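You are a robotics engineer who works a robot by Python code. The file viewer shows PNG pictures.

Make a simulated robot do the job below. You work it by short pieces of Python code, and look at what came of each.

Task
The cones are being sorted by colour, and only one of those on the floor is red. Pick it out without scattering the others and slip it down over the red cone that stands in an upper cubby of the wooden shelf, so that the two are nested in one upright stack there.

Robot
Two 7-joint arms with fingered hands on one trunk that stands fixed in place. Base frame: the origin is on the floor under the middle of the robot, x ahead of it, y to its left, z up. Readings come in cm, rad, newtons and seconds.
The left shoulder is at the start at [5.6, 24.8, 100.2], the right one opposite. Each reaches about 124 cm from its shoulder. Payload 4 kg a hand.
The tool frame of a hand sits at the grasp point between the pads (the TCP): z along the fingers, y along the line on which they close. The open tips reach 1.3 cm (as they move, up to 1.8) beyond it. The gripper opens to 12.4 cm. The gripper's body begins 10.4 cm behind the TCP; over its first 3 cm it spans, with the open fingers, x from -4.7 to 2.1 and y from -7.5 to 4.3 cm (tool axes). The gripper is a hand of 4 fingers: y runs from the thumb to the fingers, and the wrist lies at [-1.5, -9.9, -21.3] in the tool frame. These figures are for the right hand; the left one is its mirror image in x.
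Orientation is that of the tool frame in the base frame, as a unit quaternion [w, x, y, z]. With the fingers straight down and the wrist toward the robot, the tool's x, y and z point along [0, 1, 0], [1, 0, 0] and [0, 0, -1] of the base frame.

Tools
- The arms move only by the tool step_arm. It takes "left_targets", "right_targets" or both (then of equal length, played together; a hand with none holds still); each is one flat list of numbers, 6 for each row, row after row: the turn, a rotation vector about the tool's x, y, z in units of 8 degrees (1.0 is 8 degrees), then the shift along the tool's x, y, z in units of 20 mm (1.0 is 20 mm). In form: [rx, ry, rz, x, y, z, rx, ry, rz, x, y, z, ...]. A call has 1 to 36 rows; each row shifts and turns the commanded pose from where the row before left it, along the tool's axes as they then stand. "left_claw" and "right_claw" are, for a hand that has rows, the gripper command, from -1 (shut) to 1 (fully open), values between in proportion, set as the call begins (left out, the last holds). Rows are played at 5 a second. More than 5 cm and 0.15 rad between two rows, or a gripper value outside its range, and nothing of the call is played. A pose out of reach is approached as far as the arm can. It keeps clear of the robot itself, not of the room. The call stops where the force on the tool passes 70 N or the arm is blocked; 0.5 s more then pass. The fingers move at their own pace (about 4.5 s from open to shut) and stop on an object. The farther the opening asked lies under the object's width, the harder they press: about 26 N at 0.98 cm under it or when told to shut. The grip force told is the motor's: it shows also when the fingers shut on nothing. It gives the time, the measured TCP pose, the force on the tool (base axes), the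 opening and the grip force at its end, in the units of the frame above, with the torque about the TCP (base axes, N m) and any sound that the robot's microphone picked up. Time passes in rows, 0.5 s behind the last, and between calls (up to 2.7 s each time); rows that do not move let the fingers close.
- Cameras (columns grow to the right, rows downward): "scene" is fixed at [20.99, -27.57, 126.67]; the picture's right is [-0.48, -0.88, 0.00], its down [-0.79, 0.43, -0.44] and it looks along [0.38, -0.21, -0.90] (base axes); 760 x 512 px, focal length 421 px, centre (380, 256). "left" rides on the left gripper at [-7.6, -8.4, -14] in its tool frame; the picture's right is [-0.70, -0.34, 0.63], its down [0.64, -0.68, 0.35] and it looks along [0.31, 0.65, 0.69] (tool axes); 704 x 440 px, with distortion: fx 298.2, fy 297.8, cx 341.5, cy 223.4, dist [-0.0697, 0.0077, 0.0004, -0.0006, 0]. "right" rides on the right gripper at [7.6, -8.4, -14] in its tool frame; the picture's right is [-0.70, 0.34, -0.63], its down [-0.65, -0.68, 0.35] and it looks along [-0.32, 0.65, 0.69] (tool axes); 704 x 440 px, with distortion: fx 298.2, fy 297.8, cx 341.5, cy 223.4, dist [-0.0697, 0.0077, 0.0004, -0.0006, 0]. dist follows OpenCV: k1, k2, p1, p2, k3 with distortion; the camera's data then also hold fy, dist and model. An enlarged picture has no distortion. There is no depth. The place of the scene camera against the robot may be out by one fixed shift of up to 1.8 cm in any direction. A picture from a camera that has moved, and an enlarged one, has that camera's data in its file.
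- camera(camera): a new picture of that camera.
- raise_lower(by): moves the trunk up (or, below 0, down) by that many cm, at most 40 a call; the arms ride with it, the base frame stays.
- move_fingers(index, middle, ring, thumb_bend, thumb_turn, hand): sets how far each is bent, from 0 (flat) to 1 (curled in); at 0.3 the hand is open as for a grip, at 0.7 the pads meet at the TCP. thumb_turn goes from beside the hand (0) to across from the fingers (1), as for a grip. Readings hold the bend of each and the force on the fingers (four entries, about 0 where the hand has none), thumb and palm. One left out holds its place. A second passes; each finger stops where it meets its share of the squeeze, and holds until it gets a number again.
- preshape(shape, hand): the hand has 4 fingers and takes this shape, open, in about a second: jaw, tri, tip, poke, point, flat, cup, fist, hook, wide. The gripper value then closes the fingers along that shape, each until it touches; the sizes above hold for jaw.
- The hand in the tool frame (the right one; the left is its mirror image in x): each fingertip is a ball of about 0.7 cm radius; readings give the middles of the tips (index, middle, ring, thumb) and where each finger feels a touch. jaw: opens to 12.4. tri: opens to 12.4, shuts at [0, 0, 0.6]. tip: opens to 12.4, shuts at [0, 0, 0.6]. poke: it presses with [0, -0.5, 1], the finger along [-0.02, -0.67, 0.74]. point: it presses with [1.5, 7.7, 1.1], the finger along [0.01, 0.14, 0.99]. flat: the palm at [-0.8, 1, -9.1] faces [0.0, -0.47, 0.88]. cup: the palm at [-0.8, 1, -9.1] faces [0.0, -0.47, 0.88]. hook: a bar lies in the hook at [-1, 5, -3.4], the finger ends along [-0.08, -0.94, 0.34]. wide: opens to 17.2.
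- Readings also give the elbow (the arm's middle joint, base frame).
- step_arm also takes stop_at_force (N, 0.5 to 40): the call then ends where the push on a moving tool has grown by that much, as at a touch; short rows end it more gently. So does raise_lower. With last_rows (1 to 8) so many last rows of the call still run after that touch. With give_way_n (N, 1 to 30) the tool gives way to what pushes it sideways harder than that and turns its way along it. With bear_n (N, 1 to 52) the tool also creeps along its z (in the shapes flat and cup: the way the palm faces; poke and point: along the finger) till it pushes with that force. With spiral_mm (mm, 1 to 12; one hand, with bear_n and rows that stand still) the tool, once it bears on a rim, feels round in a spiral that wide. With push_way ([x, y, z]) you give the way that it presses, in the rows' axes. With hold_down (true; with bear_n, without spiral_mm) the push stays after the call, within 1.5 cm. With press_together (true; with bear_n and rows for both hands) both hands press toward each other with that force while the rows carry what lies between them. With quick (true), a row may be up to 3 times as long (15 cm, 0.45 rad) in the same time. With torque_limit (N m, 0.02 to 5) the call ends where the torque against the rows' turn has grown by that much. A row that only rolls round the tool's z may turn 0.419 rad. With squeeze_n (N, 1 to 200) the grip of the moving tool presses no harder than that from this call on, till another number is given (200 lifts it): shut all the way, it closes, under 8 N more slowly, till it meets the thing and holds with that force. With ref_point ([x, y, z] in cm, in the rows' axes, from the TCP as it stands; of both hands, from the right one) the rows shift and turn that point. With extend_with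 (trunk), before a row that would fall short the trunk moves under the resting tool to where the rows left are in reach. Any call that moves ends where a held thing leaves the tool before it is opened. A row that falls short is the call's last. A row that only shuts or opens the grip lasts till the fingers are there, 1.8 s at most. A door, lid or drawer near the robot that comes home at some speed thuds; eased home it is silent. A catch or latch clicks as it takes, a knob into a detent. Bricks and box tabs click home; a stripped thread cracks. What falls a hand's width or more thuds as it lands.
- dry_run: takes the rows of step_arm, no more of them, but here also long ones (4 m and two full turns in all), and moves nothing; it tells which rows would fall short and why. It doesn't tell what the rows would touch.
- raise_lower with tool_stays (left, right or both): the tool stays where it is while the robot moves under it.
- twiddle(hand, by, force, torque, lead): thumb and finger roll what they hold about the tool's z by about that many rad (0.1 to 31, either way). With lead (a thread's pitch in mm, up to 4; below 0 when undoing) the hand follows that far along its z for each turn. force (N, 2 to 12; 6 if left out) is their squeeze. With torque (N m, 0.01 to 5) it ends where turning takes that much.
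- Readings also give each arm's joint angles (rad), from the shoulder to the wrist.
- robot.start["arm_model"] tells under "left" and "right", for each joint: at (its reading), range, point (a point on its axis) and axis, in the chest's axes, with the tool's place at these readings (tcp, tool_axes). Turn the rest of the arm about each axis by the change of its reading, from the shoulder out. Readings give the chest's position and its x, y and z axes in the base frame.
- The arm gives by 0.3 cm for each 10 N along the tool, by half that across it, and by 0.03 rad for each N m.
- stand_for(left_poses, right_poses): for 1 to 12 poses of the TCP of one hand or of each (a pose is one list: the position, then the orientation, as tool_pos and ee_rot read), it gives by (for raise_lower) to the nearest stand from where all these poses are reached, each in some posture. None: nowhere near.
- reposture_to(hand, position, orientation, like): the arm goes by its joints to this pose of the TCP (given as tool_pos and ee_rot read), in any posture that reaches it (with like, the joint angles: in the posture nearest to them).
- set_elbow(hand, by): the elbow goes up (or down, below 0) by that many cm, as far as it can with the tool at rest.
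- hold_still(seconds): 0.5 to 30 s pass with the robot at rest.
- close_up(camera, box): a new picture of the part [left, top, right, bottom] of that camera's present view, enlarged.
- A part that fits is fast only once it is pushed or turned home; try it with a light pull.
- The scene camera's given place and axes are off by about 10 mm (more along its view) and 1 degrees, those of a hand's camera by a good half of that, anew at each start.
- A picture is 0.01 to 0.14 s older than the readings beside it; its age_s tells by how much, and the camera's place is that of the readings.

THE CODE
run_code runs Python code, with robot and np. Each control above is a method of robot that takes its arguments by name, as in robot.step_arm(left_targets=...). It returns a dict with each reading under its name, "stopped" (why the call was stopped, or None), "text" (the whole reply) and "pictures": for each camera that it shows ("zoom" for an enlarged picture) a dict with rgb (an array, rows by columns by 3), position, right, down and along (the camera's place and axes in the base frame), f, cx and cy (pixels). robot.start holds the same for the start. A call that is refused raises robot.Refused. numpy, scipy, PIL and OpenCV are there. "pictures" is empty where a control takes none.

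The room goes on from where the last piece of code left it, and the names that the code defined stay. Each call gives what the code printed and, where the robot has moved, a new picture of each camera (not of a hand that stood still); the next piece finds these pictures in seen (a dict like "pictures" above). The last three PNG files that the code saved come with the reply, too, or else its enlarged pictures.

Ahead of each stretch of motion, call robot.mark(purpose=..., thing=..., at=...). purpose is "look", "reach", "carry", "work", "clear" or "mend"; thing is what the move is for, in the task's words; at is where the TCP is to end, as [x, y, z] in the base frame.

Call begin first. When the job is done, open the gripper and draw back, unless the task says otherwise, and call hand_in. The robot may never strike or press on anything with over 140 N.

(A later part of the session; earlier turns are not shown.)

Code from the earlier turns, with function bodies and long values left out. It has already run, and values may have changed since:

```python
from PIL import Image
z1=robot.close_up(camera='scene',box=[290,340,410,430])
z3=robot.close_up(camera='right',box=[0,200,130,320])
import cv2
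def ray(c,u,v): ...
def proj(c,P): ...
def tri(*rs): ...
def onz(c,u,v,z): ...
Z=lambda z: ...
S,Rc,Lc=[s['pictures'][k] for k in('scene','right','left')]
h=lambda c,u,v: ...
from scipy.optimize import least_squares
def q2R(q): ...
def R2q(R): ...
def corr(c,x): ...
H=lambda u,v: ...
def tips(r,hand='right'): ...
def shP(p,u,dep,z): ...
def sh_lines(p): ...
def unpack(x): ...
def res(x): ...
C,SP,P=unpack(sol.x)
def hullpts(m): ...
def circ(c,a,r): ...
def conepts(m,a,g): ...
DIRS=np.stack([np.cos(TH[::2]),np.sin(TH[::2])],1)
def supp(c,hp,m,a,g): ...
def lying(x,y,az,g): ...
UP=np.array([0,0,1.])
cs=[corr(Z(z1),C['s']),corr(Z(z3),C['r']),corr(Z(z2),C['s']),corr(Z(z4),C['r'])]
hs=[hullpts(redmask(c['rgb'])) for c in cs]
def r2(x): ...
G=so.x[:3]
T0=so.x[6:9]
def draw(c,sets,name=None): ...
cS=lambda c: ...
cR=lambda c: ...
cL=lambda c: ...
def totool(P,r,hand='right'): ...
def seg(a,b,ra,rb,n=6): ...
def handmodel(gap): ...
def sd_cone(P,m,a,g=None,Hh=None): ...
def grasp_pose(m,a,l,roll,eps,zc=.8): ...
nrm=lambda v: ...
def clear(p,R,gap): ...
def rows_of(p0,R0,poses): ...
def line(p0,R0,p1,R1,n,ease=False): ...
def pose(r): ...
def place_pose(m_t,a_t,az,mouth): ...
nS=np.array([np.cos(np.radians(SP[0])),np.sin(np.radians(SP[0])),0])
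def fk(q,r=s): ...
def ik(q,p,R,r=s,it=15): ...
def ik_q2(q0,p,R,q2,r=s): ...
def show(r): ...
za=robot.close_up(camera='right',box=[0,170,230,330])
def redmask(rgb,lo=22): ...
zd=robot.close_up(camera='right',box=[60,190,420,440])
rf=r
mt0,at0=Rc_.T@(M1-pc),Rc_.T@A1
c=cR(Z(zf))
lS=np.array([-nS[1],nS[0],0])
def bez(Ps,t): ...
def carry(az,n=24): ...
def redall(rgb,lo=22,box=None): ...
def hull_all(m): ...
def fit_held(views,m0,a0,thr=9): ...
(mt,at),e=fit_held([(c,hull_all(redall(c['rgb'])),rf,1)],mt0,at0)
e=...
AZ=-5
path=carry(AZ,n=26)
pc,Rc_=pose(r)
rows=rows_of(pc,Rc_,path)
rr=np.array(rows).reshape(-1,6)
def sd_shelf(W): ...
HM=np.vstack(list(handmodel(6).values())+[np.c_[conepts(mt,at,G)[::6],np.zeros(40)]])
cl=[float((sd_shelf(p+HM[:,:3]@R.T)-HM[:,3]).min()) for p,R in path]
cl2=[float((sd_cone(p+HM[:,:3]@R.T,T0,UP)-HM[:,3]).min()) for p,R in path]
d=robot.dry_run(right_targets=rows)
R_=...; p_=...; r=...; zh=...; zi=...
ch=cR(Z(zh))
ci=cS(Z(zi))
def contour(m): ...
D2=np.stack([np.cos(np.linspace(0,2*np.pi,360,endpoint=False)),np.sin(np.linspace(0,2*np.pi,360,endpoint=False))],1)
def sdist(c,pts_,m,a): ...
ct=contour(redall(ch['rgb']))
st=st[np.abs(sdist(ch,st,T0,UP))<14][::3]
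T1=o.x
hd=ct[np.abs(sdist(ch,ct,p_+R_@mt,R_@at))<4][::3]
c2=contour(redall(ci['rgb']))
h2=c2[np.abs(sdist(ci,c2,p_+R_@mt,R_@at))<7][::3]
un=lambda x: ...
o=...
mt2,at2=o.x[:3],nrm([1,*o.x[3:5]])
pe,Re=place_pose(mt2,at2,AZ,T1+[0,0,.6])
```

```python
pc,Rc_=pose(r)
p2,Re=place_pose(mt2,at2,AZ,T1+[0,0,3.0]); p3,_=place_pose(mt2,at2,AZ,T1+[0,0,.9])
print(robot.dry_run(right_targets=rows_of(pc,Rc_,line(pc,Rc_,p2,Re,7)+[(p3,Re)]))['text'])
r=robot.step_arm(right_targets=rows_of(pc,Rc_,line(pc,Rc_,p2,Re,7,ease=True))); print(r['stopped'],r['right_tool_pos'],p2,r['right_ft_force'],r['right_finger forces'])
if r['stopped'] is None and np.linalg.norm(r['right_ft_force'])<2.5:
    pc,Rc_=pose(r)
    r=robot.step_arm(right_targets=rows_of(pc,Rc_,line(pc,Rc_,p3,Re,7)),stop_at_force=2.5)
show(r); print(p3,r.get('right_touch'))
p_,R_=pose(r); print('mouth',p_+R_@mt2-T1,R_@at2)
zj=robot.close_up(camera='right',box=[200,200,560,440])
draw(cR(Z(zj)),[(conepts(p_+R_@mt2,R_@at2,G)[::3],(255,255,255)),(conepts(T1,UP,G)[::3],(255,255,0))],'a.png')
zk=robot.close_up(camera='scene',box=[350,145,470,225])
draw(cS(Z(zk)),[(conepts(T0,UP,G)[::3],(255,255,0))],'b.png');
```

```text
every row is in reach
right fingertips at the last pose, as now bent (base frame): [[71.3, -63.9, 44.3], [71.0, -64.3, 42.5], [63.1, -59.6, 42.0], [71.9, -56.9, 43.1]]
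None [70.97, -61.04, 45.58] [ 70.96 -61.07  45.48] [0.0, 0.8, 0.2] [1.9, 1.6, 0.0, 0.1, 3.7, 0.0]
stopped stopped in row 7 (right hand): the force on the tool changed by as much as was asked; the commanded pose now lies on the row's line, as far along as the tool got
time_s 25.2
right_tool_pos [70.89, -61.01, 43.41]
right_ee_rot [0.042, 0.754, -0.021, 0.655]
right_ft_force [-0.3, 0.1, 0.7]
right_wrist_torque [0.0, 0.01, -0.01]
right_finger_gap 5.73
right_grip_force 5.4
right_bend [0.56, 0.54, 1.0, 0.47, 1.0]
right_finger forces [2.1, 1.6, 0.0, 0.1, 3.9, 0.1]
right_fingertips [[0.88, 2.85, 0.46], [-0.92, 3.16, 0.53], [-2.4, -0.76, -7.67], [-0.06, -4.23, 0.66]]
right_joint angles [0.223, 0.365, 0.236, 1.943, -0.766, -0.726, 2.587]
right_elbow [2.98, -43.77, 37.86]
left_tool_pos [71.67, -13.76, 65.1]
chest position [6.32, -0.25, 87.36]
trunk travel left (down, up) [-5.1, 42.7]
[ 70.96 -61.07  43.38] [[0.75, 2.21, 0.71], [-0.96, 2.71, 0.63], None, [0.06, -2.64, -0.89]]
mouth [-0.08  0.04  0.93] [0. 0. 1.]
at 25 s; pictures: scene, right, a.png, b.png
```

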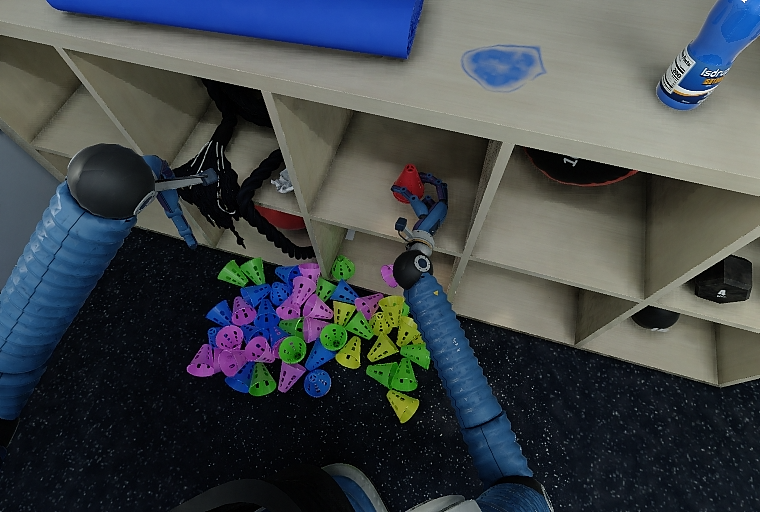

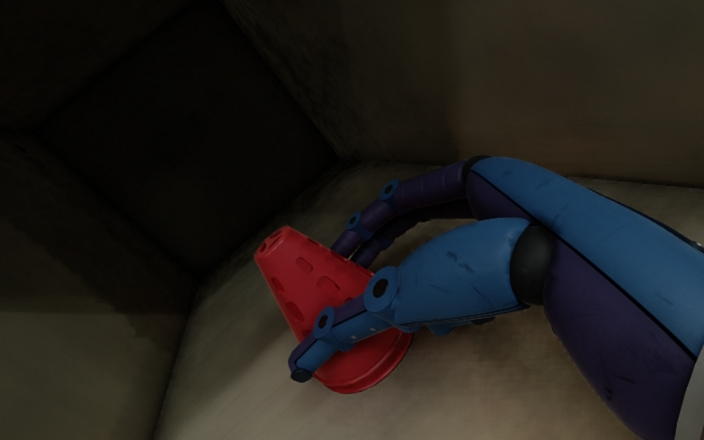

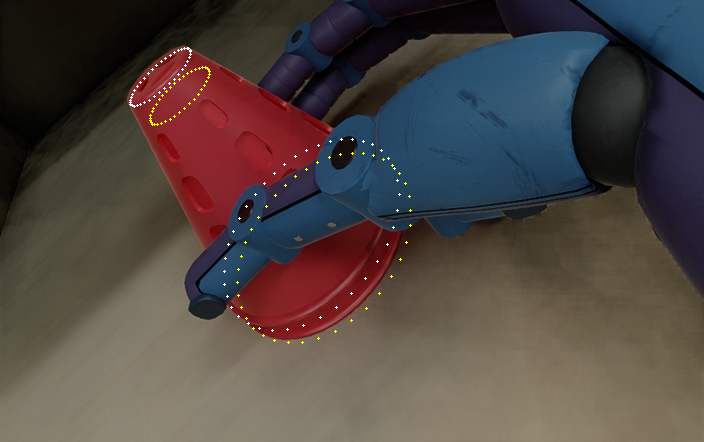

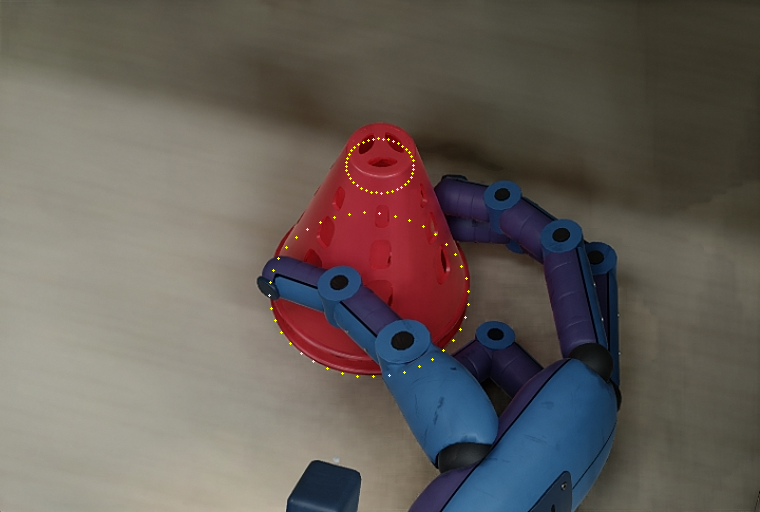

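```python
pc,Rc_=pose(r)
back=-nrm([Rc_[0,2],Rc_[1,2],0])
pend=pc+back*9-nS*15+[0,0,6]
ts=np.arange(1,13)/12; ts=.3*ts+.7*ts*ts*(3-2*ts)
path=[(bez([pc,pc+back*11+[0,0,5],pend],t),Rc_) for t in ts]
HM2=np.vstack(list(handmodel(9.6).values()))
print(np.array([float((sd_shelf(p+HM2[:,:3]@R.T)-HM2[:,3]).min()) for p,R in path]),np.array([float((sd_cone(p+HM2[:,:3]@R.T,T1+[0,0,.7],UP)-HM2[:,3]).min()) for p,R in path]),pend,pend@nS)
d=robot.dry_run(right_targets=rows_of(pc,Rc_,path)); print(d['text'])
robot.mark(purpose='clear',thing='the nested red cones',at=[float(v) for v in pend])
r=robot.step_arm(right_targets=[0.]*6,right_claw=0.55); show(r)
if 'every row is in reach' in d['text'] and r['right_finger_gap']>8.3 and max(r['right_finger forces'])<1.5:
    r=robot.step_arm(right_targets=rows_of(*pose(r),path)); show(r)
zl=robot.close_up(camera='scene',box=[350,145,470,225])
u,v=proj(cR(robot.camera(camera='right')['pictures']['right']),T1+[0,0,4])[0]
zm=robot.close_up(camera='right',box=[int(max(0,u-80)),int(max(0,v-60)),int(min(704,u+80)),int(min(440,v+60))])
```

```text
[1.03 1.62 2.36 1.98 1.23 1.13 1.34 1.84 3.44 4.98 6.23 7.02] [ 1.62  2.29  3.32  4.64  6.29  8.2  10.22 12.25 14.17 15.86 17.19 18.02] [ 51.29 -49.61  49.41] 71.34972935401494
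every row is in reach
right fingertips at the last pose, as now bent (base frame): [[51.6, -52.5, 50.4], [51.4, -53.0, 48.6], [43.4, -48.3, 48.1], [52.2, -45.5, 49.2]]
stopped None
time_s 27.3
right_tool_pos [70.9, -61.01, 43.4]
right_ee_rot [0.042, 0.755, -0.021, 0.654]
right_ft_force [0.0, 0.9, 0.1]
right_wrist_torque [-0.02, -0.02, 0.02]
right_finger_gap 9.78
right_grip_force 0.0
right_bend [0.39, 0.39, 0.95, 0.38, 0.99]
right_finger forces [0.0, 0.1, 0.0, 0.0, 0.1, 0.0]
right_fingertips [[0.91, 5.42, 0.5], [-0.81, 5.55, 0.52], [-2.35, -1.05, -6.69], [-0.02, -5.59, 0.41]]
right_joint angles [0.223, 0.365, 0.236, 1.943, -0.766, -0.726, 2.587]
right_elbow [2.9, -43.99, 37.8]
left_tool_pos [71.67, -13.76, 65.11]
chest position [6.33, -0.26, 87.37]
trunk travel left (down, up) [-5.1, 42.7]
stopped None
time_s 30.3
right_tool_pos [51.22, -49.67, 49.56]
right_ee_rot [0.039, 0.751, -0.023, 0.658]
right_ft_force [0.4, -0.2, -0.4]
right_wrist_torque [0.0, 0.02, 0.01]
right_finger_gap 9.75
right_grip_force 0.1
right_bend [0.39, 0.39, 0.95, 0.38, 0.99]
right_finger forces [0.0, 0.1, 0.1, 0.0, 0.1, 0.0]
right_fingertips [[0.91, 5.42, 0.5], [-0.81, 5.55, 0.52], [-2.35, -1.05, -6.69], [-0.02, -5.59, 0.41]]
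right_joint angles [-0.173, 0.182, 0.257, 2.403, -0.867, -0.775, 2.573]
right_elbow [-16.75, -34.87, 42.17]
left_tool_pos [71.67, -13.77, 65.1]
chest position [6.23, -0.16, 87.5]
trunk travel left (down, up) [-5.1, 42.7]
at 30 s; pictures: scene, right, 065_zoom.png, 067_zoom.png
```

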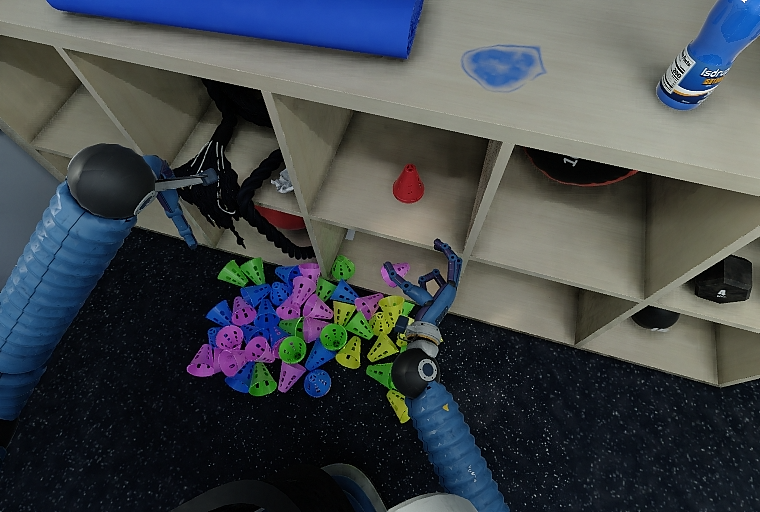

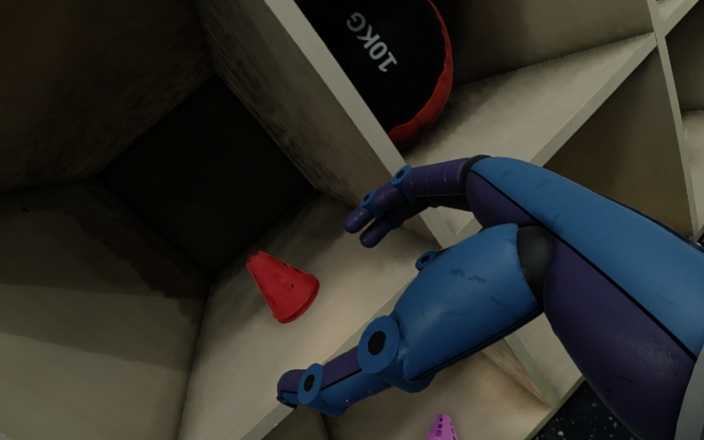

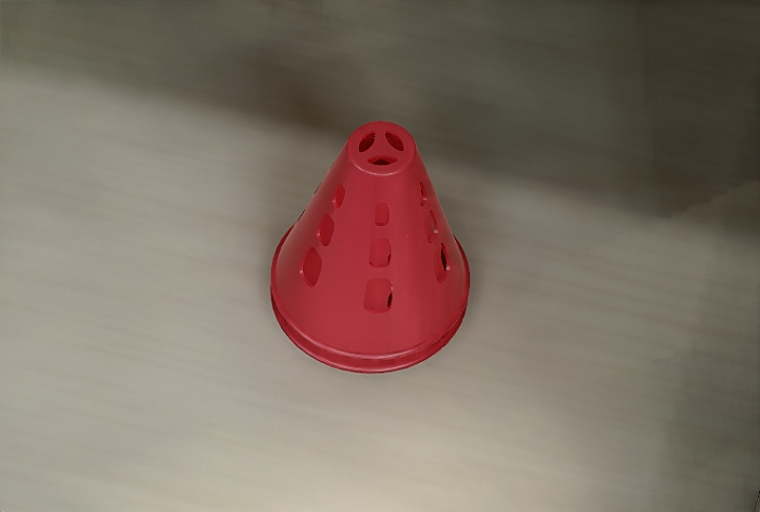

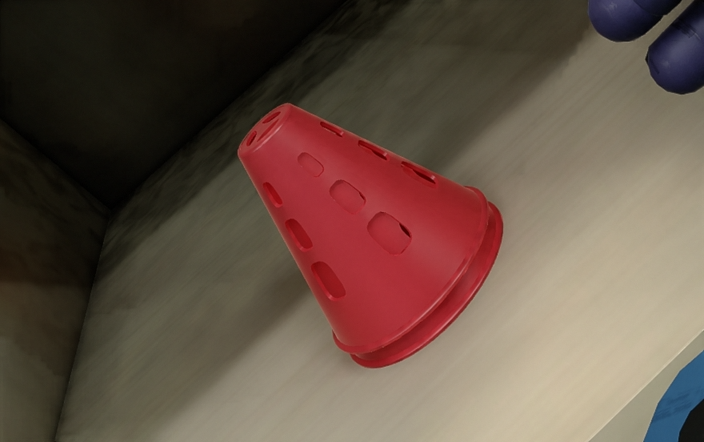

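```python
cm_=cR(Z(zm)); hm=hull_all(redall(cm_['rgb'])); cl_=cS(Z(zl)); hl=hull_all(redall(cl_['rgb']))
def f(x):
    P_=np.vstack([conepts(x[:3],UP,G),conepts(x[:3]+[0,0,x[3]],nrm([x[4],x[5],1]),G)])
    return np.r_[(proj(cm_,P_)@DIRS.T).max(0)-(hm@DIRS.T).max(0)-.5,(proj(cl_,P_+x[6:9])@DIRS.T).max(0)-(hl@DIRS.T).max(0)-.5,x[6:9]/.3]
o=least_squares(f,np.r_[T1,.7,0,0,0,0,0]); print('red stack',o.x,np.std(o.fun))
print('blue stack top',tri(ray(cR(Z(za)),287,321),ray(cR(Z(zd)),343,358),ray(cS(Z(z1)),170,213),ray(cR(Z(z3)),199,103)))
now=robot.camera(camera='scene')['pictures']['scene']['rgb']
Image.fromarray(np.vstack([S['rgb'][240:430,170:460],now[240:430,170:460]])).resize((870,1140),Image.LANCZOS).save('a.png')
```

```text
red stack [ 72.02 -60.96  39.48   0.94  -0.     0.     0.05  -0.15  -0.17] 0.3522759913900275
blue stack top (array([ 48.86, -19.41,   9.21]), [0.01, 0.13, 0.06, 0.09])
at 30 s; pictures: a.png
```

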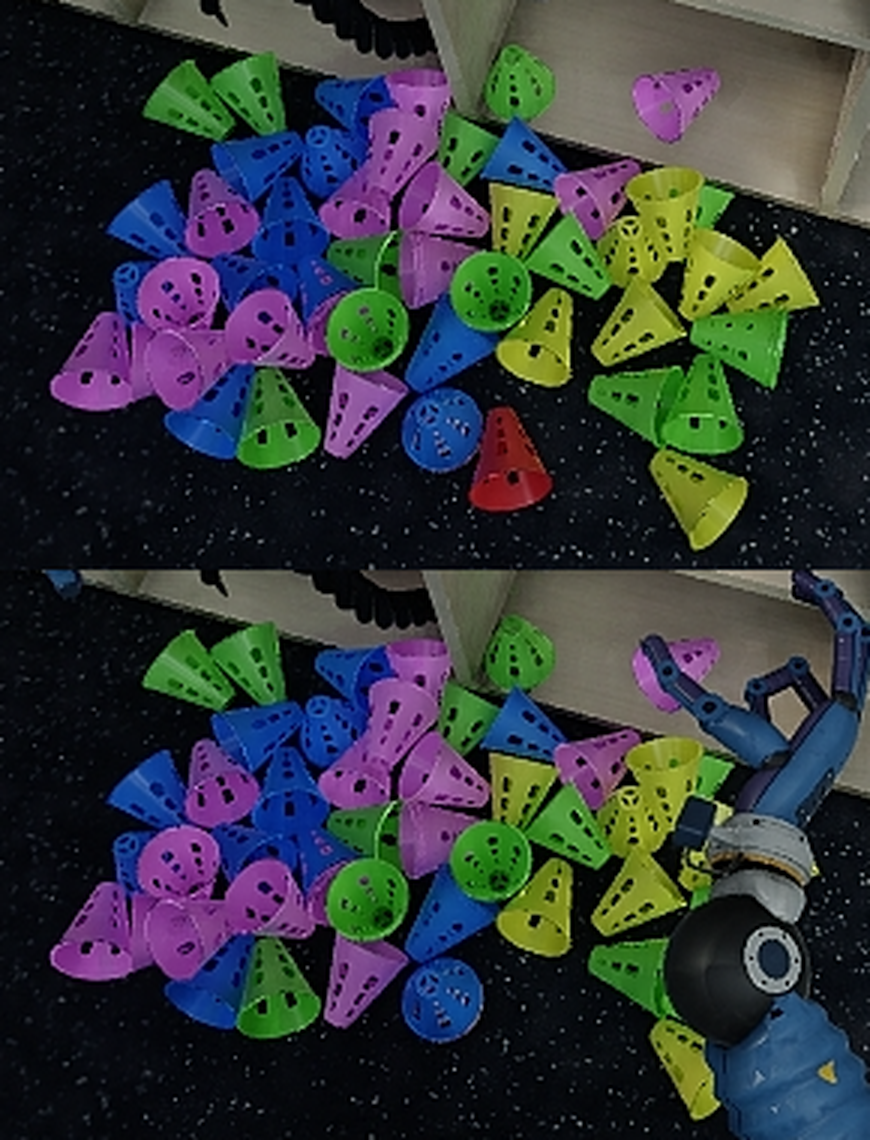

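Request:
hand_in()

```text
Handed in.
```

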